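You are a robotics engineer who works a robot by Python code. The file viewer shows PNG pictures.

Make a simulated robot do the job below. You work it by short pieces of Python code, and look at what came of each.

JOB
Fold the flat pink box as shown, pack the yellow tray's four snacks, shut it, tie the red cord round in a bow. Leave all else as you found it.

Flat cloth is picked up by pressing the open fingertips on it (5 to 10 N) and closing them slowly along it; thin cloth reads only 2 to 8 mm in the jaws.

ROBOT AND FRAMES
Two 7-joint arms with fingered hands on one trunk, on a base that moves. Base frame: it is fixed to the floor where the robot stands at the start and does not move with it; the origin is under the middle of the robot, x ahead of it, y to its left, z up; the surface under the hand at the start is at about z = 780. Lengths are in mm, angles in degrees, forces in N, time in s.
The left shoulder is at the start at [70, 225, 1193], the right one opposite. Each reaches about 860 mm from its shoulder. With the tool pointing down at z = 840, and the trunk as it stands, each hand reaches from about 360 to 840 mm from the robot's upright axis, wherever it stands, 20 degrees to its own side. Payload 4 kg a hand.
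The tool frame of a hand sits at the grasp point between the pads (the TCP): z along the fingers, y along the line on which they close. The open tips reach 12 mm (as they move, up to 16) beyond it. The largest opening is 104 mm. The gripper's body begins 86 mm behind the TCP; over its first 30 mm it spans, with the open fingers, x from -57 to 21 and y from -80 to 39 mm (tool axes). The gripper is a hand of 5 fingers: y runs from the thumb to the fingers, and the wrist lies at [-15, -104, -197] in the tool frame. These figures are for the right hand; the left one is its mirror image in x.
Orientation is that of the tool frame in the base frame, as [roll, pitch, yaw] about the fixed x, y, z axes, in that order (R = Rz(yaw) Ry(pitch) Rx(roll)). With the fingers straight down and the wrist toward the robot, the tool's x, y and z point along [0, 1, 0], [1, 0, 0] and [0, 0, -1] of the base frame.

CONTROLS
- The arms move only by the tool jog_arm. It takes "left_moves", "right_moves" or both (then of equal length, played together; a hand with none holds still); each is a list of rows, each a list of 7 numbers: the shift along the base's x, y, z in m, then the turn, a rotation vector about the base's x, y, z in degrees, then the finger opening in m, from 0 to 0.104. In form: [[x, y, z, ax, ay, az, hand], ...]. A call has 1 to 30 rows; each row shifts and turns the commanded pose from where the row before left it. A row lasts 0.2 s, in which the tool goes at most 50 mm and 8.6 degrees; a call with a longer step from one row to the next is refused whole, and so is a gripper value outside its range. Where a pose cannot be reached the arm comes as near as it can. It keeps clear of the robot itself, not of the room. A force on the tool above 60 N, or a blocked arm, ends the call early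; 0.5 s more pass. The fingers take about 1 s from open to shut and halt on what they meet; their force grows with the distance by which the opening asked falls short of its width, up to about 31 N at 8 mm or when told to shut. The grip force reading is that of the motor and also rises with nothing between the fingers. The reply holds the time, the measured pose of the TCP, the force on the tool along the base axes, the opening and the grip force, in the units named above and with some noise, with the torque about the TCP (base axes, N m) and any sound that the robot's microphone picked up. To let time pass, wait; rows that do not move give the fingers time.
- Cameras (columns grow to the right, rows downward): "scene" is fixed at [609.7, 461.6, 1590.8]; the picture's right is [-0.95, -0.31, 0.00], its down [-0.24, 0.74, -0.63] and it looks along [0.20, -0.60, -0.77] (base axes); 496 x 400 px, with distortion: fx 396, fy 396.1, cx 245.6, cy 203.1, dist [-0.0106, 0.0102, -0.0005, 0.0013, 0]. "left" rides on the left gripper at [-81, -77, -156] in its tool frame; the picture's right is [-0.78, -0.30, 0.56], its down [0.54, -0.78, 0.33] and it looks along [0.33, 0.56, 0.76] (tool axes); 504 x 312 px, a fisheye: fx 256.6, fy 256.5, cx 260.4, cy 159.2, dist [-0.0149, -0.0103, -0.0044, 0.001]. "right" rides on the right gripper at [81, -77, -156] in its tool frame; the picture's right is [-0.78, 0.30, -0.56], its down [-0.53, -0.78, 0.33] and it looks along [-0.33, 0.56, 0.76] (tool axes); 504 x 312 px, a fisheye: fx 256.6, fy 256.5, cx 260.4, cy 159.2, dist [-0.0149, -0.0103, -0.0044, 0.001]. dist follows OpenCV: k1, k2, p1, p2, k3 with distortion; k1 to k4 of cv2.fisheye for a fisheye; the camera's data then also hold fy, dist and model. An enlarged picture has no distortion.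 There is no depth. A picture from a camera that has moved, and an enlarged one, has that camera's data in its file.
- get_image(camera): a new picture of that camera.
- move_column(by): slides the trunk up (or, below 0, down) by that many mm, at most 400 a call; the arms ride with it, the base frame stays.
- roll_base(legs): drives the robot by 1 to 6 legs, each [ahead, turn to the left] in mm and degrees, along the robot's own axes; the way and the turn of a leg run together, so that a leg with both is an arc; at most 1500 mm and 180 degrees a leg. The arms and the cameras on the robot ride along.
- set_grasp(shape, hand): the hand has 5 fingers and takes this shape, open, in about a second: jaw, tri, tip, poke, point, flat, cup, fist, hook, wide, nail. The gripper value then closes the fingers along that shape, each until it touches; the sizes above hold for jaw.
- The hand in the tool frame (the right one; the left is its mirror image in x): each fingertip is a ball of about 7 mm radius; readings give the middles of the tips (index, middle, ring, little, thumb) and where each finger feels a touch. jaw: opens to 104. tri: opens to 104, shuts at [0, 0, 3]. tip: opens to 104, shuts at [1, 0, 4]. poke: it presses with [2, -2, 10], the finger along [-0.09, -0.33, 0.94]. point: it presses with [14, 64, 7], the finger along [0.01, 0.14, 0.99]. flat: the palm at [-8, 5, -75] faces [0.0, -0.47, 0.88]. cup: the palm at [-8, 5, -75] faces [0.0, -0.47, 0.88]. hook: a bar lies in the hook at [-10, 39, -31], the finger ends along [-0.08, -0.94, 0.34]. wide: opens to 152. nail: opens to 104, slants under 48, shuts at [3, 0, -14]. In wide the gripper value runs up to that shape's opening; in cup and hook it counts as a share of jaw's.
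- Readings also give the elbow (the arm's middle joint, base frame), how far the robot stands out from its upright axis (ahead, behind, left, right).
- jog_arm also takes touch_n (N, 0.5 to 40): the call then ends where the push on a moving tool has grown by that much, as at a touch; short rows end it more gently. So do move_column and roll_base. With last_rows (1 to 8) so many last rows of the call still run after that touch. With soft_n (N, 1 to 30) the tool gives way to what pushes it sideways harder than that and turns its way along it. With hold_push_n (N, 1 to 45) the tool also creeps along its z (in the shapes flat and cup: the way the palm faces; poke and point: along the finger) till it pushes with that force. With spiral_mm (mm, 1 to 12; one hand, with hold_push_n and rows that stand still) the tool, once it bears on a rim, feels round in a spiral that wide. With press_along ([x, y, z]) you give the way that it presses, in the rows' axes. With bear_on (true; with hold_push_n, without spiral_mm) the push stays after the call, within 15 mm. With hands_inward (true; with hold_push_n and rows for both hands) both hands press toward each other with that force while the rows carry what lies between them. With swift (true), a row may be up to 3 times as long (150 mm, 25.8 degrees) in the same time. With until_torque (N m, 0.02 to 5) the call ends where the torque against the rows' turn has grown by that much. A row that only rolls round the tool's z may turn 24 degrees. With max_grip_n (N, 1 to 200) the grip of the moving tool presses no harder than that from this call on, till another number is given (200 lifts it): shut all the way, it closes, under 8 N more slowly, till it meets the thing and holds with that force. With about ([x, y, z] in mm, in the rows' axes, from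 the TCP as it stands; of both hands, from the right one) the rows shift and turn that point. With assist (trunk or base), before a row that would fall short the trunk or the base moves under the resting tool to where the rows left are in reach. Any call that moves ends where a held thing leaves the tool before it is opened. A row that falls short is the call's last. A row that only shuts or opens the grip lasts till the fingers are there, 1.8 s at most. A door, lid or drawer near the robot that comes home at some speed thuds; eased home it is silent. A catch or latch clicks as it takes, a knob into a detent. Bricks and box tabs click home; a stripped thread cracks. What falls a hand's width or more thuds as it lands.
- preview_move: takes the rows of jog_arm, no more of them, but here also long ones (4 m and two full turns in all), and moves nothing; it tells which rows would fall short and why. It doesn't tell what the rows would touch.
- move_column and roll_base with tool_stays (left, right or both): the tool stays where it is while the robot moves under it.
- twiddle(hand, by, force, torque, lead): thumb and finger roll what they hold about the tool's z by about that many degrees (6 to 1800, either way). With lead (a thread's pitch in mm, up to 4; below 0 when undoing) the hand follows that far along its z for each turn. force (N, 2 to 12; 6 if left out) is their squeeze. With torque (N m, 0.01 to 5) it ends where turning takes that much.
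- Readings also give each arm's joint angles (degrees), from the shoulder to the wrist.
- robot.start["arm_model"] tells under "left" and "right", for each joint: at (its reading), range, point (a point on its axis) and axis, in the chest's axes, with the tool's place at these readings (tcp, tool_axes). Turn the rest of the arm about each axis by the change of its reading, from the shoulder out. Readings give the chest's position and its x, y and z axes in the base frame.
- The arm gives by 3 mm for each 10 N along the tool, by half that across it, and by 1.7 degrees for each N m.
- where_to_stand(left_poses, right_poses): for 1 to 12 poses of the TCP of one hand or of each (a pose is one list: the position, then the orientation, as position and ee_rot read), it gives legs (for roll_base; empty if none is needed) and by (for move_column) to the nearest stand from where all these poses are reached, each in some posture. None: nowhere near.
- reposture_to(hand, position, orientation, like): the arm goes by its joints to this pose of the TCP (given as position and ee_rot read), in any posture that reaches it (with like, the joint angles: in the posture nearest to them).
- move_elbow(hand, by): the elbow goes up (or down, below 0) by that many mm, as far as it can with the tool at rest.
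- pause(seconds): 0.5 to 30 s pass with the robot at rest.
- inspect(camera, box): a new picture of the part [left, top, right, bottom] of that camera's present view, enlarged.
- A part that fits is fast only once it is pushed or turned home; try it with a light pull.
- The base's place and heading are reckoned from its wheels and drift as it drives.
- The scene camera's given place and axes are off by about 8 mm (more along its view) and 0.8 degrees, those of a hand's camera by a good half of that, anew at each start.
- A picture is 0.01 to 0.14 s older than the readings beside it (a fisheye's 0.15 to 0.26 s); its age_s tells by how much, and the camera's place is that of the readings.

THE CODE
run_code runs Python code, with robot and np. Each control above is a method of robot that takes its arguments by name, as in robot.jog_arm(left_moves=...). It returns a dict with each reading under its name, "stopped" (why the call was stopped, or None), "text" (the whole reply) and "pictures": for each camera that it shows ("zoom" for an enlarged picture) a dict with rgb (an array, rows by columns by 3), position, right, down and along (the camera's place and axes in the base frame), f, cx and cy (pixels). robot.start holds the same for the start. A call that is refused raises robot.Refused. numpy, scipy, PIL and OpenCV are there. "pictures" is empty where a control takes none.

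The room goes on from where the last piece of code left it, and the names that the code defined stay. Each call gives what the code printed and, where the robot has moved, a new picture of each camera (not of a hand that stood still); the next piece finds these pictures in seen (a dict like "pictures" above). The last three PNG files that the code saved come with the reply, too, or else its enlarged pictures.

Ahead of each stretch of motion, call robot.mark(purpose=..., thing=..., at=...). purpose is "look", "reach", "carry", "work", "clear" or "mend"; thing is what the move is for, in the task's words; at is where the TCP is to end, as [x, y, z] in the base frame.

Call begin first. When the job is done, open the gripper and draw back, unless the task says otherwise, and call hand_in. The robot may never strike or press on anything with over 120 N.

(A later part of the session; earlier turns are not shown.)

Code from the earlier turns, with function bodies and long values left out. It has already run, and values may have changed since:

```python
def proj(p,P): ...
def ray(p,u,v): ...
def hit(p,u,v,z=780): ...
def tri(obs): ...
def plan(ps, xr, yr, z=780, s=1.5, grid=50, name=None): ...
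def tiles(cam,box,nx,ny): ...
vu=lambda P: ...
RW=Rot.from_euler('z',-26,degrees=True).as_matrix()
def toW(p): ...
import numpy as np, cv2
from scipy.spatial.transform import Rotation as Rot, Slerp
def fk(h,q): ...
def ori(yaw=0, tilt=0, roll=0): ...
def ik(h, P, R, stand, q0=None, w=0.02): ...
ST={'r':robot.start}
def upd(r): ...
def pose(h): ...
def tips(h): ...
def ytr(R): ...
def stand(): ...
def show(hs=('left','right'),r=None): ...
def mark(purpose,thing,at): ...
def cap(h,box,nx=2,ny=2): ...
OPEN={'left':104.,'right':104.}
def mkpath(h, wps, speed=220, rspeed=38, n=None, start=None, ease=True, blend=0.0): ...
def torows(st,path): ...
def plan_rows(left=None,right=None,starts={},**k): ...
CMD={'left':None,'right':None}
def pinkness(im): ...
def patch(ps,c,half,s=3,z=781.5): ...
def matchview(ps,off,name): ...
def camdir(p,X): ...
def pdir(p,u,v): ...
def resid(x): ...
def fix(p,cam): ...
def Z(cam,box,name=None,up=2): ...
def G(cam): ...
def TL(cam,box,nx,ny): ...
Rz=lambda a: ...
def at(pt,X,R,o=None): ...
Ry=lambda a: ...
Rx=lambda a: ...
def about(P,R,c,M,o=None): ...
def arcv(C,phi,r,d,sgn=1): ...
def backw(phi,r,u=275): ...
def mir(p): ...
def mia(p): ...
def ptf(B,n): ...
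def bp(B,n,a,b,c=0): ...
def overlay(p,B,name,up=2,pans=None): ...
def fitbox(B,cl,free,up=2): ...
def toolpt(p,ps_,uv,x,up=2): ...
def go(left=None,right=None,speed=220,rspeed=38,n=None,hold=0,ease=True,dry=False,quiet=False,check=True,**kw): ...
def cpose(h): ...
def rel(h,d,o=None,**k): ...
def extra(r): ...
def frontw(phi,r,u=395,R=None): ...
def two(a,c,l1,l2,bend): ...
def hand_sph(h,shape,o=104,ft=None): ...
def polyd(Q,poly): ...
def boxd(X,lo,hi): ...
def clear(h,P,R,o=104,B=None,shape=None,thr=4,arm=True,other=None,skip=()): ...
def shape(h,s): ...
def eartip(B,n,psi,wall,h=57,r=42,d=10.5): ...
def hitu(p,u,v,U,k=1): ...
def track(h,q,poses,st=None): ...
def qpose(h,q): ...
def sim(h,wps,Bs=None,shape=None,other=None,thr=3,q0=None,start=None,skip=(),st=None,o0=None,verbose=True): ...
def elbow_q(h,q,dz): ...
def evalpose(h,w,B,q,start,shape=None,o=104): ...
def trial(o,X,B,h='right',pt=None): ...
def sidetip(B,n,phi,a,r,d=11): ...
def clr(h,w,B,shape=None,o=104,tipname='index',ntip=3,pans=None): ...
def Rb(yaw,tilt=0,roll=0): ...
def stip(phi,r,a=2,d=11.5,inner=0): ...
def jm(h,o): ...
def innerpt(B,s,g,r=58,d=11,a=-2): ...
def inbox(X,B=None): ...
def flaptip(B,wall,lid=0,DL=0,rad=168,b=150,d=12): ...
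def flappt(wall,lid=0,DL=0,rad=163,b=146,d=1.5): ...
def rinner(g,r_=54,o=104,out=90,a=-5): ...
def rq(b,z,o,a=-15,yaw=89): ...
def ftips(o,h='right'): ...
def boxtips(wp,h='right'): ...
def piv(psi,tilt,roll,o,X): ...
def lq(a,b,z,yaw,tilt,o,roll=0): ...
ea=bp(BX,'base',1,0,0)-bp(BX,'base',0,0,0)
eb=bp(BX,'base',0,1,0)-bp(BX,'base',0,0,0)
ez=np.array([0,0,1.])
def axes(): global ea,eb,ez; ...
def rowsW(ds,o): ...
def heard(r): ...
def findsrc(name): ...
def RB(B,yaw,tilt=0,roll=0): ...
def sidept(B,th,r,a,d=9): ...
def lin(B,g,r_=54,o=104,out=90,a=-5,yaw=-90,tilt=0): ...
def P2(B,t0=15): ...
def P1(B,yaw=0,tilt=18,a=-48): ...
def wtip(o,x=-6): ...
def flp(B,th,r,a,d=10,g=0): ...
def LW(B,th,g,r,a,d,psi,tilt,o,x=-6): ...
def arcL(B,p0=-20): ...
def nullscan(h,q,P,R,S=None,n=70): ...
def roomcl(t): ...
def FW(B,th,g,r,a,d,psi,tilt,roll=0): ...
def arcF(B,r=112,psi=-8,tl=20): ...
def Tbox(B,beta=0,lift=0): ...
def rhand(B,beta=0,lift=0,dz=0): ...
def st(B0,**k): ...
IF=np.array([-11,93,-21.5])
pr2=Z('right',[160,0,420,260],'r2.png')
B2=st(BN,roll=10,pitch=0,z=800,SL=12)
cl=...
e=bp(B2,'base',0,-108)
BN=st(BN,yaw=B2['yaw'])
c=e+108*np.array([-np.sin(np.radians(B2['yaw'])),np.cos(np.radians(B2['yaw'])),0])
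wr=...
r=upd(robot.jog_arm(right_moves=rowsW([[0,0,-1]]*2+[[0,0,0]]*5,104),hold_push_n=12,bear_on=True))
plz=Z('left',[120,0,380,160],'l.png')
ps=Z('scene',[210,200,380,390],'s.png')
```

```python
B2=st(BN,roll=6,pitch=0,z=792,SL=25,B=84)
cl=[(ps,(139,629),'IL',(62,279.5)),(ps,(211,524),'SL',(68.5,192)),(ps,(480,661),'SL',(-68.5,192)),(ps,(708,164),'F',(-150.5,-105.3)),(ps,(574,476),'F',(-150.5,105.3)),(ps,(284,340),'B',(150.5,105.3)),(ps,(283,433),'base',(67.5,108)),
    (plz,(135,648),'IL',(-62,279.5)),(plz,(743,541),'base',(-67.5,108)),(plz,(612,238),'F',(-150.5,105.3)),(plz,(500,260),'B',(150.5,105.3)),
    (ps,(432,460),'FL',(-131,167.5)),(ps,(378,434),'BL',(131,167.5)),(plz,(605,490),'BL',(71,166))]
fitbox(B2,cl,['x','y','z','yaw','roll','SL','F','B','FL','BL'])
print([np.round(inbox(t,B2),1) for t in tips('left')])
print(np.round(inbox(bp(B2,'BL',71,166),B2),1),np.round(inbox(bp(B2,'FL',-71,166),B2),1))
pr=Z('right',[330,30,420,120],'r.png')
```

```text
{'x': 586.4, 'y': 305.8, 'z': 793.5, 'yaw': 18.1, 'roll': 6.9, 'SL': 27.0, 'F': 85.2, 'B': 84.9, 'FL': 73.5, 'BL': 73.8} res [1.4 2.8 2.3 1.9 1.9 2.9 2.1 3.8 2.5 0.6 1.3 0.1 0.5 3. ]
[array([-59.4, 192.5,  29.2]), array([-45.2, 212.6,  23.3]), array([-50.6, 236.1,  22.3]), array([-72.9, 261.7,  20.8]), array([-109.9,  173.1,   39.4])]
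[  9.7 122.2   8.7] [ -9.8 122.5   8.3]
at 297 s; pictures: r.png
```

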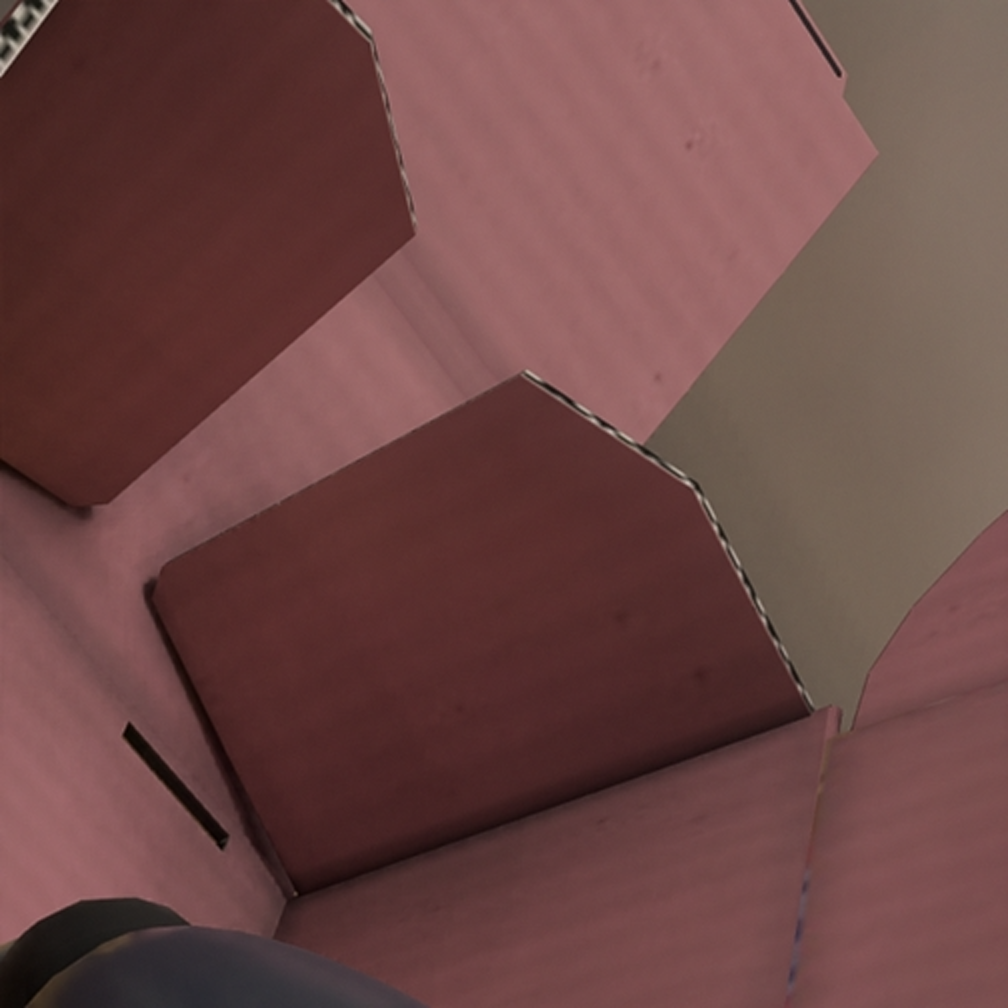

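```python
e=bp(B2,'base',0,-108); c=e+108*np.array([-np.sin(np.radians(B2['yaw'])),np.cos(np.radians(B2['yaw'])),0]); BN.update(x=c[0],y=c[1],yaw=B2['yaw'],F=85,B=85); BX=st(BN); axes(); print(BN['x'],BN['y'])
w=FW(BN,26,0,128,-34,19,-12,20)[0]; print(inbox(w[0]+w[1]@IF),inbox(tips('left')[0]))
mark('work','left side wall',w[0])
w0=(0.5*(w[0]+pose('left')[0])-6*ez-4*ea,w[1],104)
go(left=[w0,w],speed=40)
r=upd(robot.jog_arm(right_moves=rowsW([[0,0,0]]*4,104),hold_push_n=18,bear_on=True)); CMD['right']=None; extra(r)
print([np.round(inbox(t),1) for t in tips('right')])
r=go(left=[FW(BN,42,0,128,-33,16,-14,18)[0]],speed=25,touch_n=4.5)
print([np.round(inbox(t),1) for t in tips('right')])
plz=Z('left',[120,0,380,160],'l.png')
ps=Z('scene',[210,200,380,390],'s.png')
```

```text
586.2012531694584 306.5543026438485
[-34.  231.4  37.5] [-59.4 186.8  62.7]
  >>  left_touch: [[-16.7, 84.1, -46.5], -, -, -, -] | right_still pressing with: 12 | right_touch: [-, [-9.4, 61.3, 11.9], -, -, -]
L [402.8 517.1 769.2] ytr [ 6.  19.8  0.4] F [-1.   1.3 -0.9] w 95.7 g 0.1 el [ -61  486 1002] q [-32  49   6 112  37 -21   9]
  >>  left_touch: [[-15.2, 83.5, -46.4], -, -, -, -] | right_still pressing with: 18 | right_touch: [-, [-8.9, 60.9, 11.0], -, -, -] | Lmean [-0.25  0.3  -0.95] | Rmean [ 1.3  -1.86 15.89]
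[array([-23.9, -50.1,   8.6]), array([ -7.5, -47.8,   6.3]), array([  8.1, -45.6,  10.8]), array([ 24.9, -45.8,  30.5]), array([  -5.9, -166.8,   10.3])]
  >>  left_touch: [[-16.2, 98.8, -31.7], -, -, -, -] | right_still pressing with: 18 | right_touch: [-, [-9.3, 62.6, 11.3], -, -, -]
L [404.7 505.1 806.7] ytr [ 4.1 18.1 -0.1] F [ 0.9  1.8 -1.5] w 0.1 g 0.1 el [ -60  500 1015] q [-34  53  10 118  39 -27  12]
[array([-23.6, -49.3,   9.2]), array([ -7.2, -47.1,   6.9]), array([  8.4, -44.8,  11.4]), array([ 25.1, -45.1,  31.2]), array([  -5.6, -166.1,   10.7])]
at 304 s; pictures: scene, right, left, l.png, s.png
```

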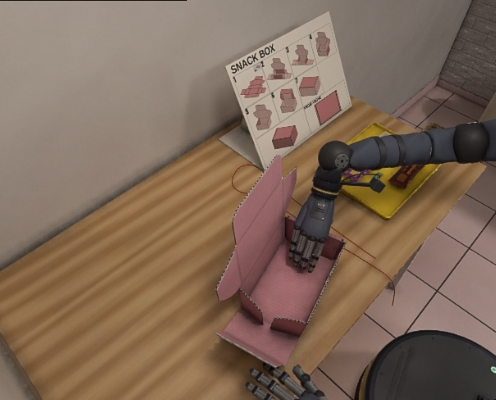

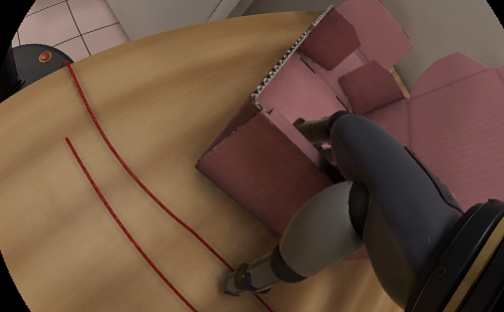

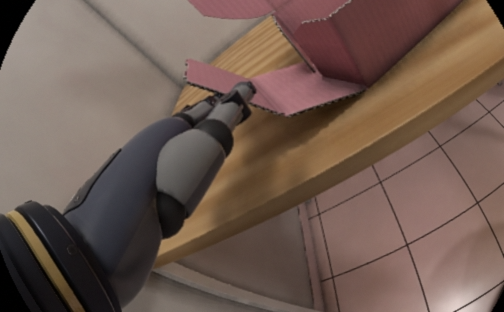

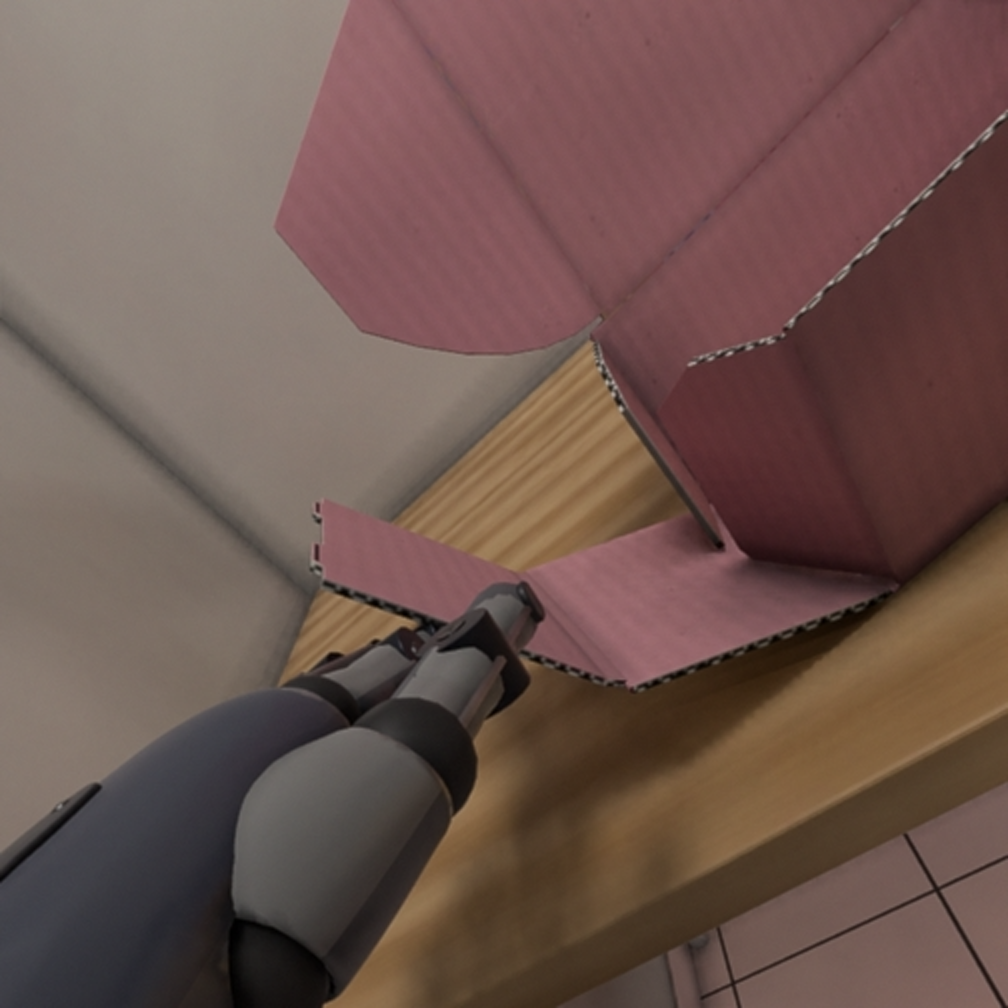

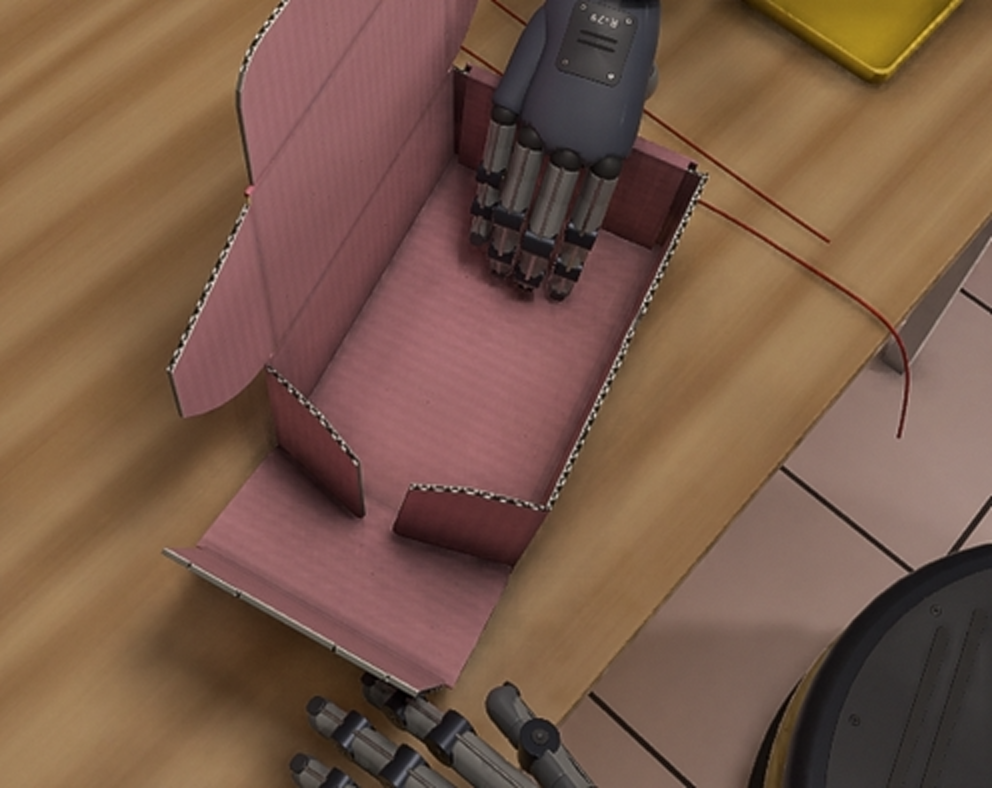

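```python
B2=st(BN,SL=27,IL=45)
cl=[(ps,(163,549),'IL',(62,279.5)),(ps,(451,686),'SL',(-68.5,192)),(ps,(703,177),'F',(-150.5,-105.3)),(ps,(549,508),'F',(-150.5,105.3)),(ps,(268,367),'B',(150.5,105.3)),(ps,(277,446),'base',(67.5,108)),
    (plz,(322,580),'IL',(-62,279.5)),(plz,(898,588),'base',(-67.5,108)),(plz,(785,333),'F',(-150.5,105.3)),(plz,(634,688),'SL',(-68.5,192)),
    (ps,(411,487),'FL',(-131,167.5)),(ps,(358,463),'BL',(131,167.5)),(plz,(721,545),'BL',(71,166))]
fitbox(B2,cl,['x','y','yaw','SL','IL','F','B','FL','BL']); BN.update({k:B2[k] for k in ('x','y','yaw','F','B','FL','BL')}); BX=st(BN); axes()
Rf=RB(BN,-9,25)
W=[at(IF,bp(BN,'base',-40,222,40),RB(BN,-11,22),104),at(IF,bp(BN,'base',-40,212,14),Rf,104),at(IF,bp(BN,'base',-40,178,13),Rf,104)]
sim('left',W,st(BN,SL=22,IL=30),'flat',thr=1)
W2=[FW(BN,th,0,72,-38,d,-9-(th-30)*.12,25-(th-30)*.12)[0] for th,d in [(32,14),(42,13),(52,12)]]
print([np.round(inbox(w[0]+w[1]@IF)) for w in W2])
```

```text
{'x': 589.6, 'y': 304.5, 'yaw': 16.4, 'SL': 25.9, 'IL': 41.3, 'F': 85.1, 'B': 84.9, 'FL': 74.7, 'BL': 73.4} res [1.8 1.8 3.5 0.6 2.7 0.5 1.6 2.8 0.3 2.1 0.2 0.3 3.1]
  0 [410 510 768] q [-31  48   5 112  36 -18   8] el [-60 480 995]  index-IL -8, middle-IL 0
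  1 [415 498 738] q [-29  40   2 107  31 -14   6] el [-57 447 963]  
  2 [425 465 737] q [-28  33   2 110  26 -19   5] el [-54 416 940]  index-SL -9, index-TL -6, index-IL -5, middle-TL 1, middle-IL -0
[array([-38., 176.,  25.]), array([-38., 170.,  37.]), array([-38., 162.,  48.])]
at 304 s; pictures: none, as the robot has not moved
```

```python
go(left=W,speed=70,quiet=True)
r=upd(robot.jog_arm(right_moves=rowsW([[0,0,0]]*4,104),hold_push_n=28,bear_on=True)); CMD['right']=None; extra(r); show()
r=go(left=W2[:2],speed=20,touch_n=6)
print([np.round(inbox(t),1) for t in tips('right')],[np.round(inbox(t),1) for t in tips('left')])
plz=Z('left',[120,0,380,160],'l.png')
ps=Z('scene',[210,200,380,390],'s.png')
```

```text
>>  left_touch: [[-14.8, 76.8, -46.0], -, -, -, -] | right_still pressing with: 28 | right_touch: [-, [-8.1, 62.3, 10.0], -, -, -] | Lmean [-0.41  1.49 -2.26] | Rmean [ 1.67 -4.82 23.98]
L [423.3 464.1 736.9] ytr [ 7.3 25.1 -0.2] F [ 0.1  0.5 -3.4] w 0.1 g 0.0 el [-57 417 941] q [-28  33   2 110  26 -18   5]
R [608.4 201.3 793.5] ytr [114.1   0.7  -1.2] F [ 0.8 -6.9 27.7] w 93.9 g 0.1 el [ 481 -142  990] q [  49   12  -55   66 -103   72  117]
  >> stopped in row 6 (left hand): the force on the tool changed by as much as was asked; the commanded pose now li left_touch: [[-14.1, 82.2, -49.8], -, -, -, -] | right_still pressing with: 28 | right_touch: [-, [-8.0, 62.6, 10.5], -, -, -]
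L [424.6 466.3 744.3] ytr [ 7.1 24.  -0.3] F [-2.5  2.8 -5.6] w 96.0 g 0.0 el [-54 424 941] q [-28  34   2 112  27 -21   6]
[array([-24.9, -46.8,  11.7]), array([ -7.4, -44.8,   9.2]), array([  6.9, -41.5,  14.2]), array([ 23.6, -41.8,  34.1]), array([  -3.8, -163. ,   10.6])] [array([-36.6, 178.3,  24.6]), array([-22.9, 197.7,  22.9]), array([-28.4, 221.1,  23.4]), array([-50. , 247.6,  25.6]), array([-88.4, 156.6,  27.8])]
at 312 s; pictures: scene, left, l.png, s.png
```

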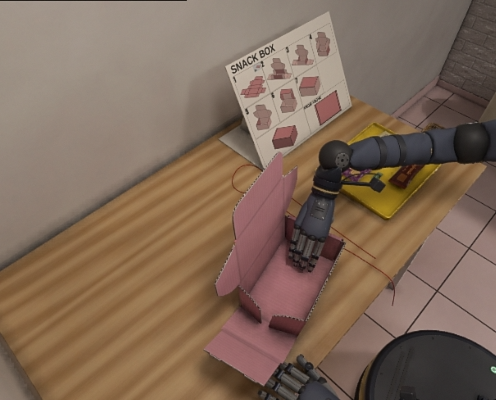

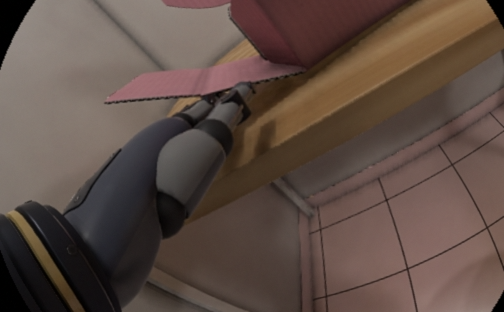

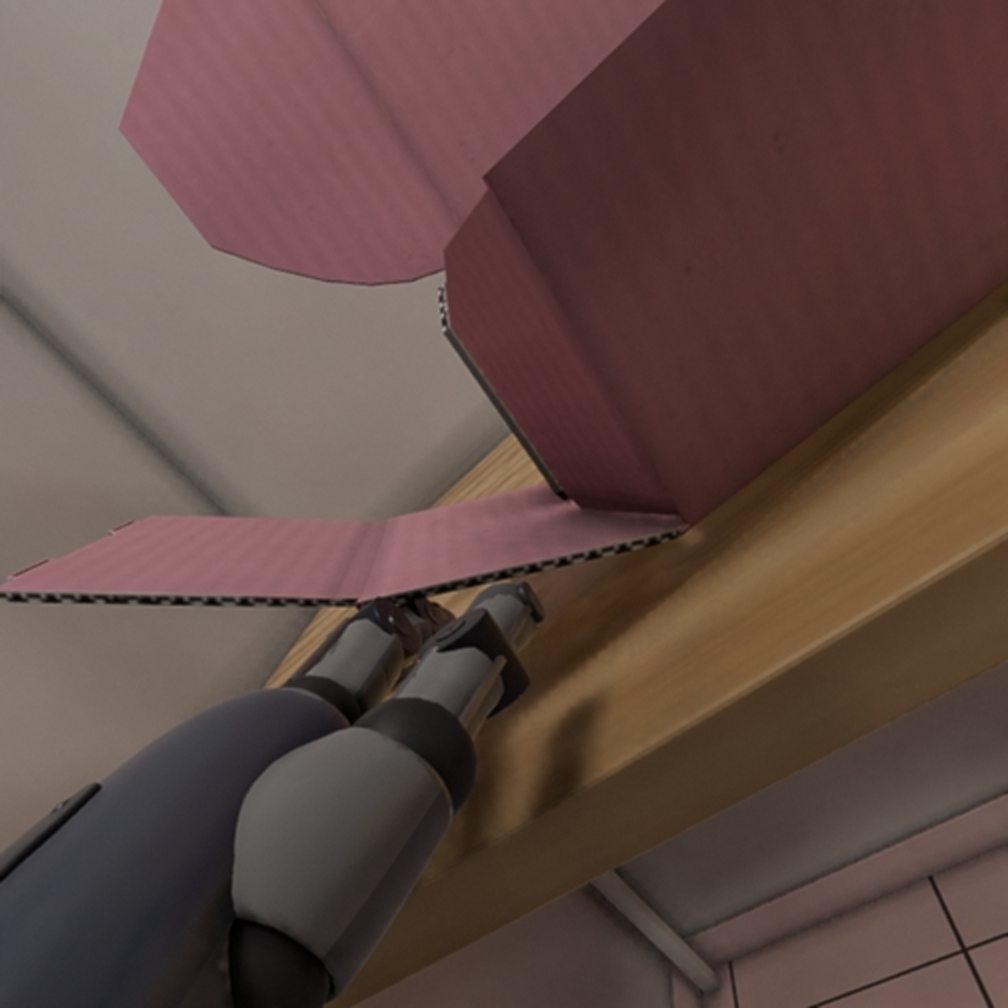

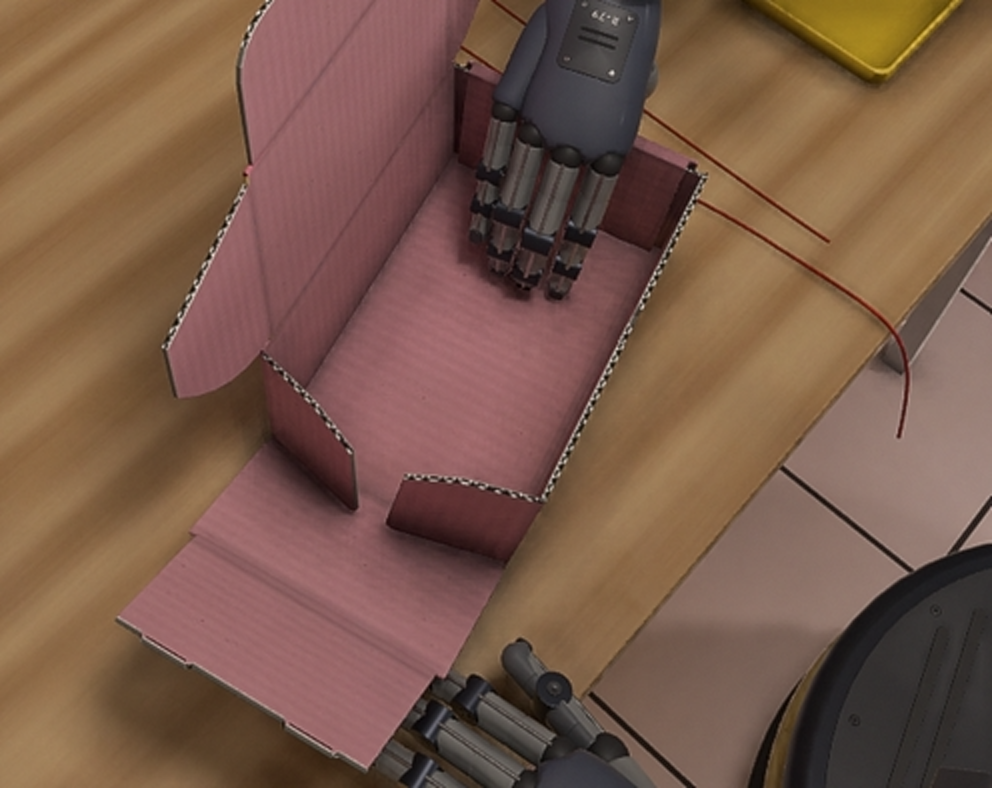

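```python
Rh=RB(BN,81,22)
def rear(bf,o,zt=9.5,tilt=22,dz=0):
    R=RB(BN,81,tilt); T=ftips(o); m=R@T[1]; t=R@T[4]
    P=bp(BN,'base',-2,bf,0)-m; P[2]=783+zt-t[2]+dz
    return (P,R,o)
wa=rear(141,104); wb=rear(105,66,tilt=26)
for w in (wa,wb): print(np.round(boxtips(w),1))
PR,RR=pose('right')
wr=[(PR+50*ez+6*eb,RB(BN,93,3),104),(PR+100*ez+35*eb,RB(BN,90,6),104),(wa[0]+75*ez-45*eb,RB(BN,83,17),104),(wa[0]+38*ez,Rh,104),wa]
sim('right',wr+[wb],st(BN,SL=25,IL=14),'jaw',other=(*pose('left'),104,'flat'))
sim('right',[wb],st(BN,SL=70,IL=14,FL=103,BL=103),'jaw',start=wb[:2],o0=66)
```

```text
[[-18.8 143.7  52.7]
 [ -2.  141.   52.7]
 [ 14.7 137.8  56.8]
 [ 27.9 125.5  73.2]
 [-30.2  33.2   9.5]]
[[-18.8 107.7  43.7]
 [ -2.  105.   43.7]
 [ 14.7 101.5  47.7]
 [ 28.2  90.9  61.9]
 [-24.4  34.2   9.5]]
  0 [607 207 846] q [  51   14  -53   73 -103   74  127] el [ 486 -152 1000]  
  1 [598 235 896] q [  54   12  -51   77 -103   74  136] el [ 493 -141 1011]  
  2 [557 339 892] q [  49    2  -52   74 -110   59  143] el [465 -88 987]  
  3 [544 382 855] q [  45   -4  -53   66 -111   50  136] el [441 -61 971]  
  4 [544 382 817] q [  43   -5  -53   61 -108   47  129] el [430 -57 962]  thumb-base 3, index-FL -4, ring-BL -1, little-BL -4
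  5 [552 366 813] q [  40   -2  -50   62 -103   47  123] el [425 -74 951]  thumb-base 2, index-FL -8, middle-FL 2, ring-BL -5, little-BL 3
  0 [552 366 813] q [  40   -3  -49   62 -104   47  122] el [423 -73 950]  thumb-base 2, index-FL -4, ring-BL -3, little-BL -4
at 312 s; pictures: none, as the robot has not moved
```

```python
wa=rear(146,104,dz=3)
wr=[(PR+50*ez+6*eb,RB(BN,93,3),104),(PR+100*ez+35*eb,RB(BN,90,6),104),(wa[0]+75*ez-45*eb,RB(BN,83,17),104),(wa[0]+36*ez,Rh,104),wa]
PL,RL=pose('left')
mark('mend','left ears',wa[0])
go(left=[(PL-12*ez,RL,104)],speed=40,quiet=True)
CMD['right']=None; OPEN['right']=104
go(right=wr,speed=130,rspeed=25)
print([np.round(inbox(t),1) for t in tips('right')])
pr2=Z('right',[180,40,400,260],'r2.png')
ps=Z('scene',[210,200,380,390],'s.png')
```

```text
>>  right_touch: [-, -, -, -, [3.2, -67.1, 6.9]]
R [539.8 383.9 807.7] ytr [98.3 18.7  0.9] F [0.7 0.9 7.8] w 94.9 g 0.0 el [457 -60 984] q [  49   -3  -64   59 -101   43  134]
[array([-23.1, 147.5,  40.8]), array([ -6. , 144.7,  39.9]), array([  9. , 142.8,  43.6]), array([ 24.8, 132.2,  61.1]), array([-34.7,  35.1,   4.5])]
at 317 s; pictures: scene, right, left, r2.png, s.png
```

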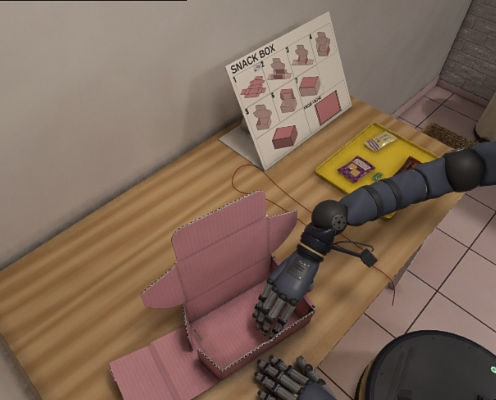

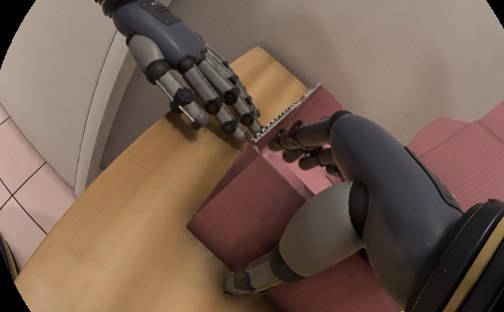

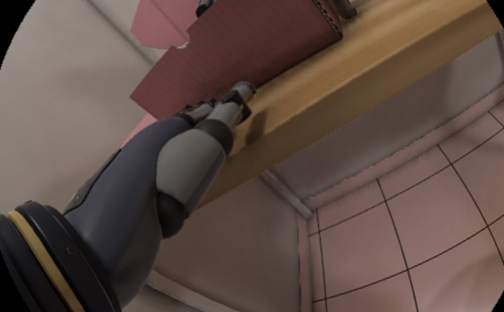

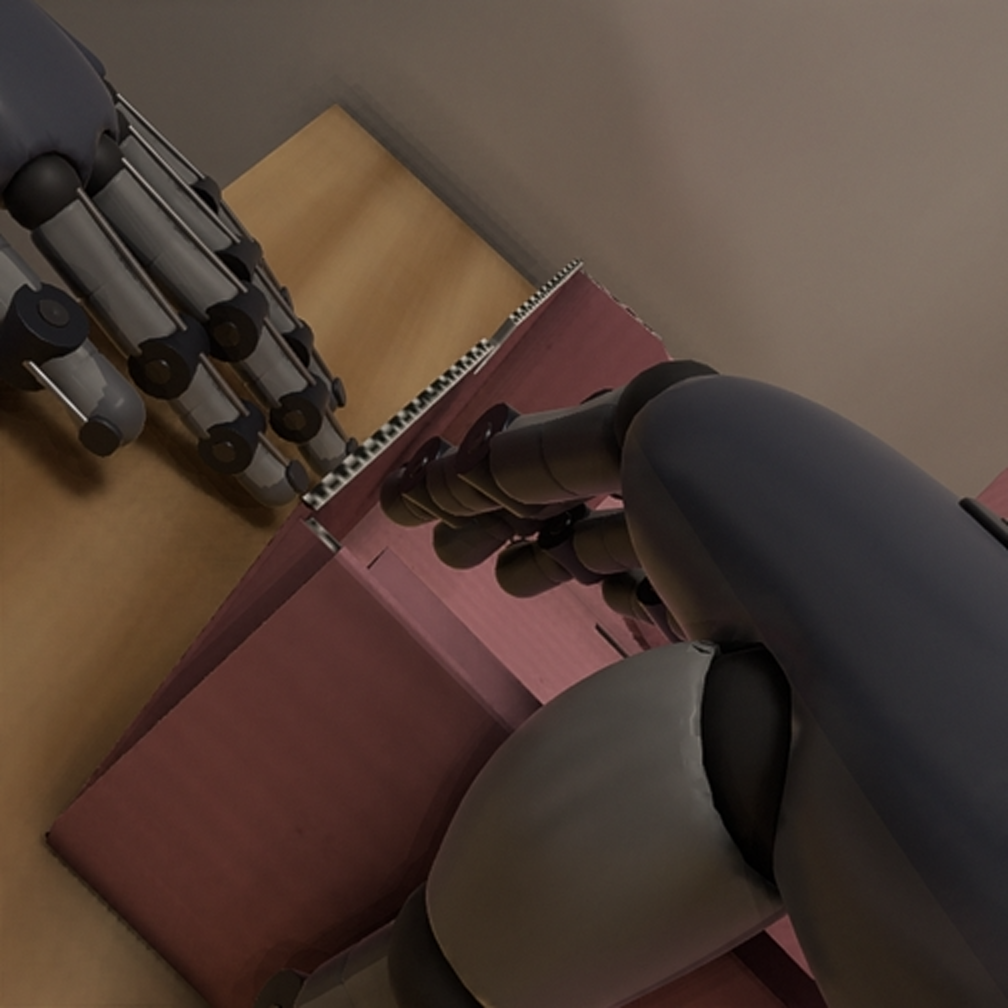

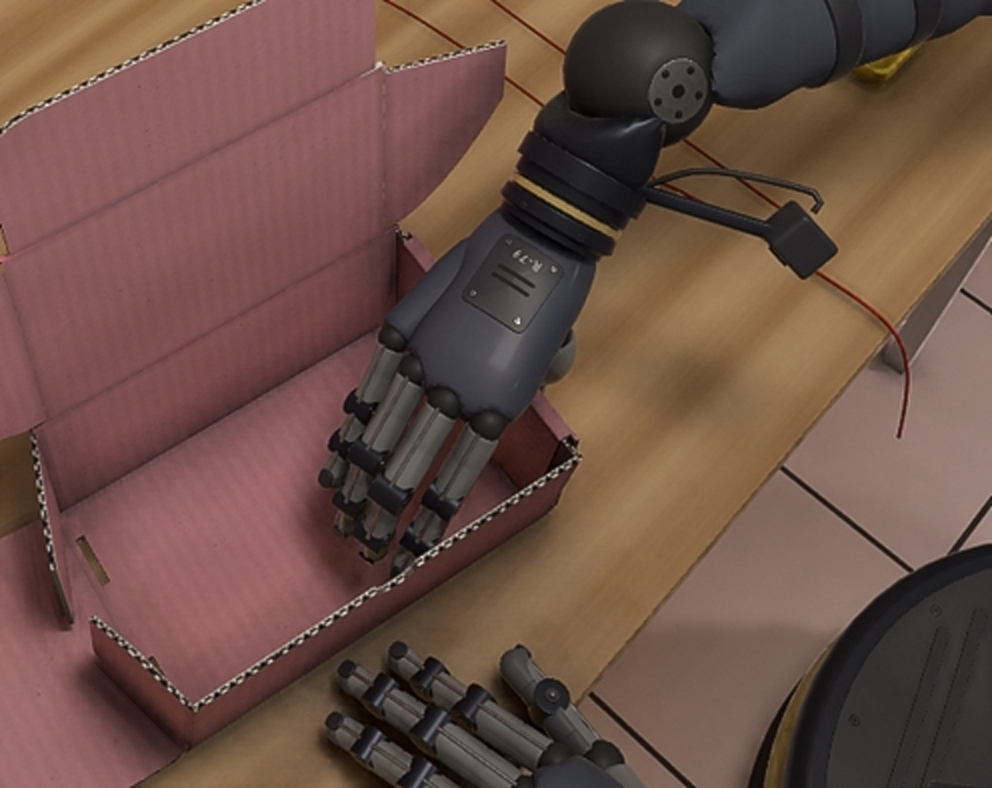

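```python
ps=Z('scene',[100,180,330,400],'s.png')
def cmdest(h):
    P,R=pose(h); F=RW.T@np.array(ST['r'][h+'_ft_force']); M=RW.T@np.array(ST['r'][h+'_moment']); z=R[:,2]
    d=0.3*(F@z)*z+0.15*(F-(F@z)*z)
    return P-d, Rot.from_rotvec(-np.radians(1.7)*M).as_matrix()@R
print(pose('right')[0],cmdest('right')[0],CMD['right'][0])
```

```text
[539.75259754 383.86098193 807.7       ] [539.58523738 384.06572395 805.51437783] [542.78270241 386.82169578 820.29435524]
at 319 s; pictures: s.png
```

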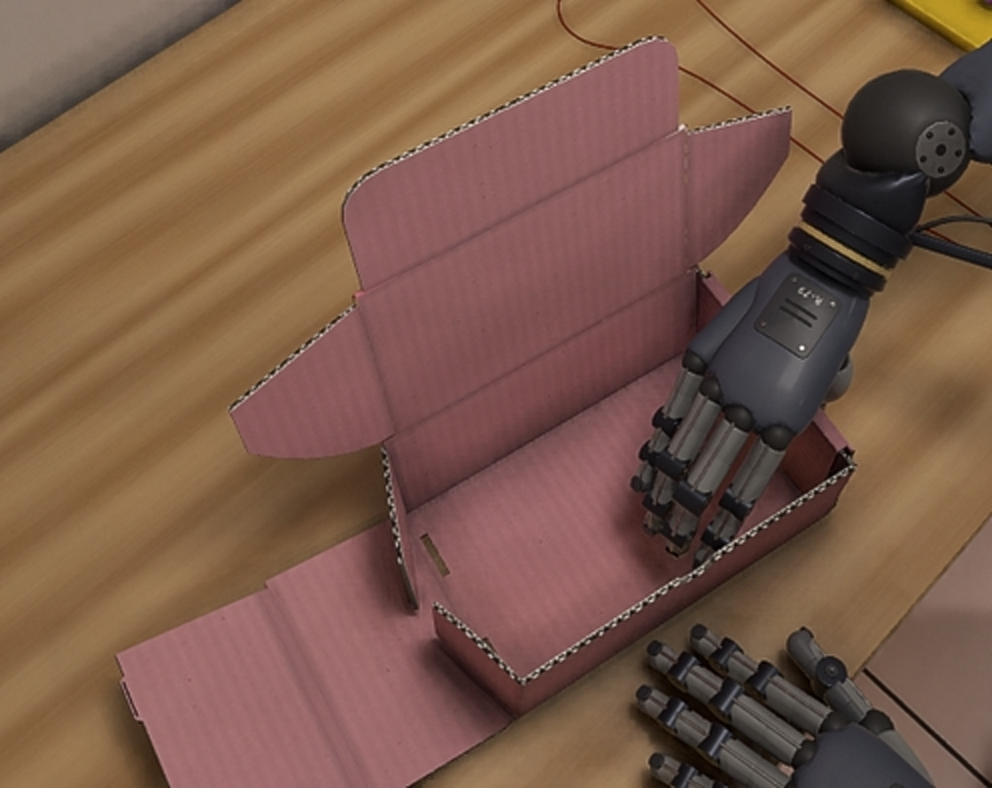

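```python
def cmdest(h):
    P,R=pose(h); F=RW.T@np.array(ST['r'][h+'_ft_force']); M=RW.T@np.array(ST['r'][h+'_moment']); z=R[:,2]
    d=0.5*(F@z)*z+0.2*(F-(F@z)*z)
    return P-d, Rot.from_rotvec(-np.radians(1.8)*M).as_matrix()@R
B2=st(BN,x=600,y=450,yaw=-15,SL=10,IL=14,lid=9)
cl=[(ps,(117,655),'IL',(62,279.5)),(ps,(265,580),'SL',(68.5,192)),(ps,(852,464),'F',(-150.5,-105.3)),(ps,(523,683),'F',(-150.5,105.3)),(ps,(385,443),'B',(150.5,105.3)),(ps,(697,267),'B',(150.5,-105.3)),(ps,(435,556),'base',(35.3,102)),
    (ps,(436,605),'FL',(-131,167.5)),(ps,(356,293),'lid',(281.5,97)),(ps,(684,128),'lid',(281.5,-97)),(pr2,(581,262),'F',(-150.5,105.3)),(pr2,(313,500),'F',(-150.5,-105.3)),(pr2,(612,640),'base',(35.3,102))]
fitbox(B2,cl,['x','y','yaw','SL','IL','F','B','FL','lid']); overlay(ps,B2,'s.png')
print([np.round(inbox(t,B2),1) for t in tips('right')],inbox(pose('right')[0],B2))
print([np.round(inbox(t,B2),1) for t in tips('left')])
```

```text
{'x': 587.0, 'y': 442.0, 'yaw': -11.7, 'SL': 13.0, 'IL': 7.4, 'F': 86.6, 'B': 84.4, 'FL': 74.7, 'lid': -0.1} res [0.2 1.5 2.2 1.1 0.9 1.  1.9 0.  1.8 1.8 5.7 4.1 3.9]
[array([-59.5, -15. ,  40.8]), array([-43. ,  -9.3,  39.9]), array([-29. ,  -3.9,  43.6]), array([-10. ,  -5.8,  61.1]), array([ -16.7, -119.5,    4.5])] [-34.5 -66.5  24.7]
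[array([-87. ,   3.5,   9.4]), array([-82.6,  30.3,  12.5]), array([-98. ,  46.9,  14.3]), array([-129.4,   60.4,   16.3]), array([-121.7,  -38. ,   18. ])]
at 319 s; pictures: s.png
```

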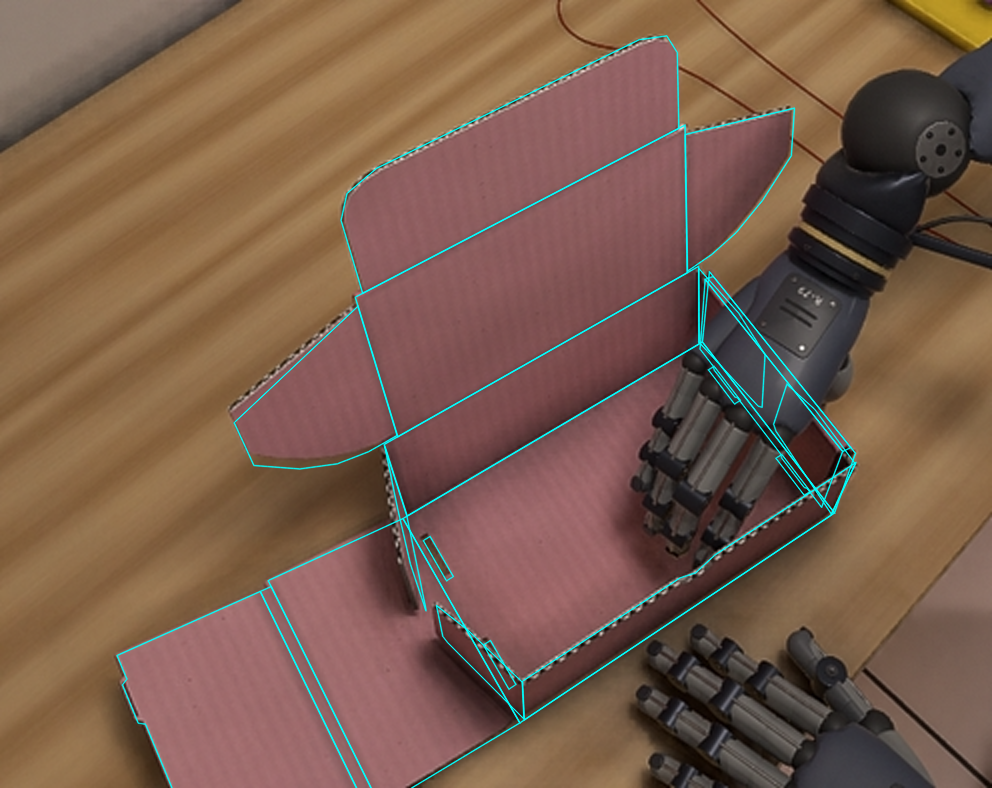

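```python
BX=st(B2); axes()
CMD['right']=None; Pc,Rc=cmdest('right'); CMD['right']=(Pc,Rc); OPEN['right']=104
wr=[(bp(BX,'base',-33,-68,33),Rb(108,15),104),(bp(BX,'base',-24,-81,35),Rb(101,10),68),(bp(BX,'base',-17,-97,35),Rb(94,5),26),(bp(BX,'base',-15,-104.5,35),Rb(91,3),0)]
BN=st(BX,x=582,y=300,yaw=18)
hov=at(IF,bp(BN,'base',-100,228,15),RB(BN,-9,21),104)
sim('right',wr,None,'jaw'); sim('left',[hov],None,'flat')
mark('mend','box back to its place',wr[-1][0])
r=go(left=[hov],right=wr,speed=80,rspeed=20,hold=2,max_grip_n=16)
pr2=Z('right',[160,20,400,260],'r2.png')
```

```text
0 [541 382 816] q [  51   -3  -67   62 -108   44  144] el [465 -58 994]  
  1 [547 368 818] q [  53   -1  -70   68 -119   46  162] el [472 -68 999]  
  2 [551 350 818] q [  47   -2  -62   72 -134   57  170] el [453 -66 977]  
  3 [551 343 818] q [  43   -5  -55   73 -142   63  170] el [433 -58 960]  
  0 [337 484 745] q [-46  38  12 117  30 -15   7] el [-119  425 1000]  middle-table 3, ring-table 1
  >>  Lmean [ 0.21  0.19 -0.07] | Rmean [ 0.02 -0.09 -0.1 ]
L [337.3 483.7 745.9] ytr [ 9.  21.1  0.2] F [-0.  -0.1  0.6] w 0.2 g 0.0 el [-121  425  996] q [-46  38  12 117  30 -15   7]
R [552.5 341.2 818.7] ytr [79.2  2.4  0.1] F [0.5 0.9 0.1] w 52.4 g 0.1 el [443 -60 971] q [  45   -3  -58   73 -139   62  172]
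at 321 s; pictures: scene, right, left, r2.png
```

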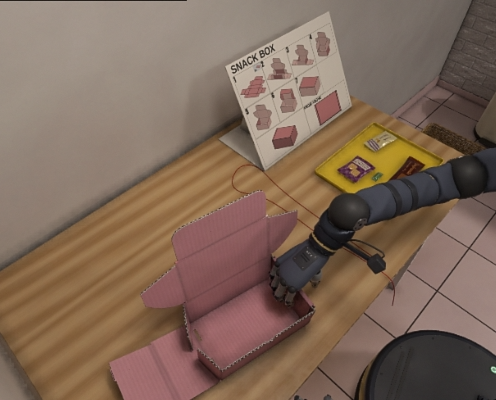

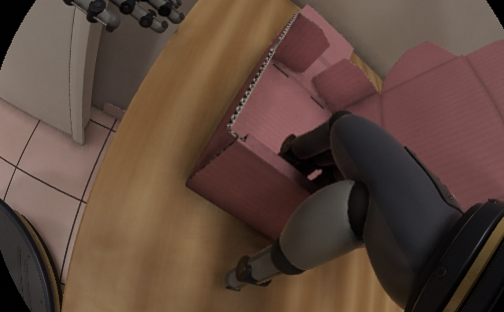

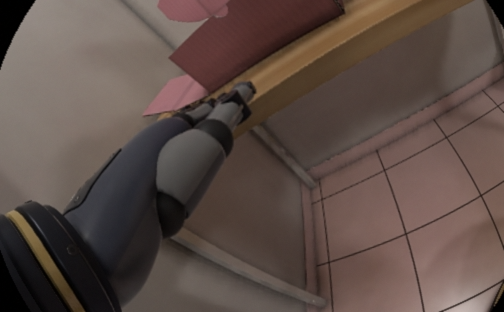

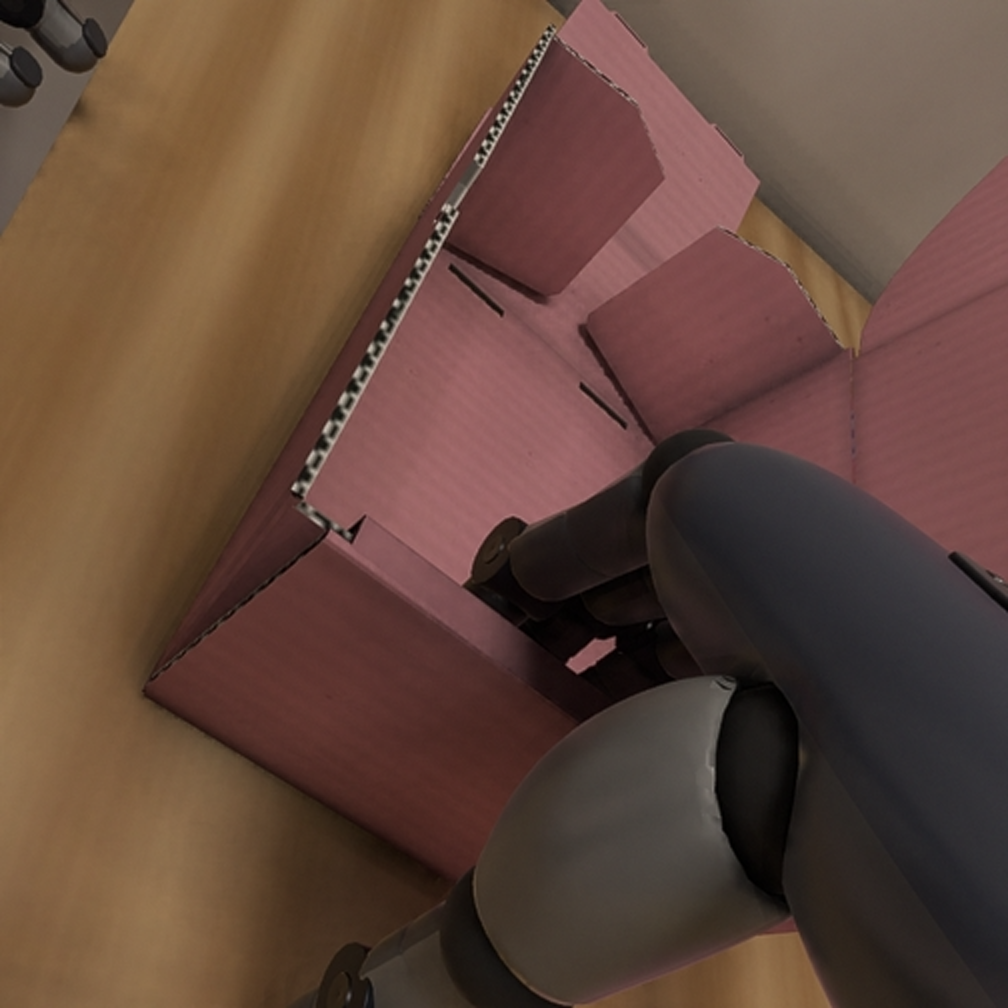

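```python
print(ST['r']['right_fingertips'])
r=upd(robot.jog_arm(right_moves=[[0,0,0,0,0,0,0.06],[0,0,0,0,0,0,0.0]],max_grip_n=16)); extra(r); show(('right',)); print(r['right_fingertips'])
```

```text
[[5.7, 13.3, 4.0], [-11.6, 12.3, 4.3], [-27.2, 11.7, -0.3], [-41.9, 17.8, -11.9], [-0.7, -55.7, 3.1]]
  >>  right_touch: [[6.4, 1.9, 3.6], [-9.8, -1.0, 2.4], [-27.0, -1.4, 0.0], -, [1.2, -8.6, 2.7]] | Lmean [-0.03  0.01  0.04] | Rmean [-0.04  0.02 -0.07]
R [552.6 341.3 818.4] ytr [79.4  2.4  0.1] F [-0.  -0.4 -0.1] w 3.6 g 15.5 el [443 -60 971] q [  45   -3  -58   73 -139   62  172]
[[6.0, 6.1, 4.5], [-10.5, 4.9, 4.3], [-29.1, 2.8, 1.6], [-43.4, 2.7, -11.7], [0.9, -13.5, 2.2]]
at 326 s; pictures: scene, right
```

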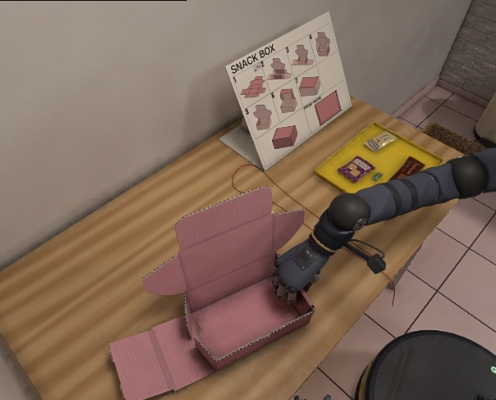

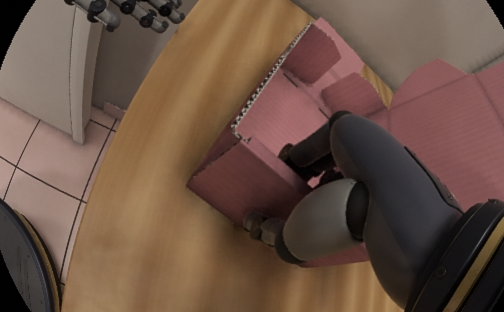

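```python
OPEN['right']=0; CMD['right']=None
Bm=st(BN,x=580,y=365,yaw=0)
wr=[(bp(Bm,'base',-15,-100,36.5),RB(Bm,96,3),0),(bp(BN,'base',-15,-100,36),RB(BN,96,3),0)]
mark('carry','box',wr[-1][0])
r=go(right=wr,speed=100,rspeed=22,hold=1)
ps=Z('scene',[210,200,380,390],'s.png')
pr2=Z('right',[160,20,400,260],'r2.png')
```

```text
>>  right_touch: [[8.2, 1.8, 3.2], [-10.9, -0.3, 3.2], [-27.0, -3.0, -0.1], -, [0.4, -8.2, 3.4]]
R [599.5 199.8 818.4] ytr [113.7   3.1   0. ] F [ 0.3  0.3 -0.1] w 3.9 g 15.7 el [ 482 -150  987] q [  48   13  -52   72 -103   75  121]
at 328 s; pictures: scene, right, s.png, r2.png
```

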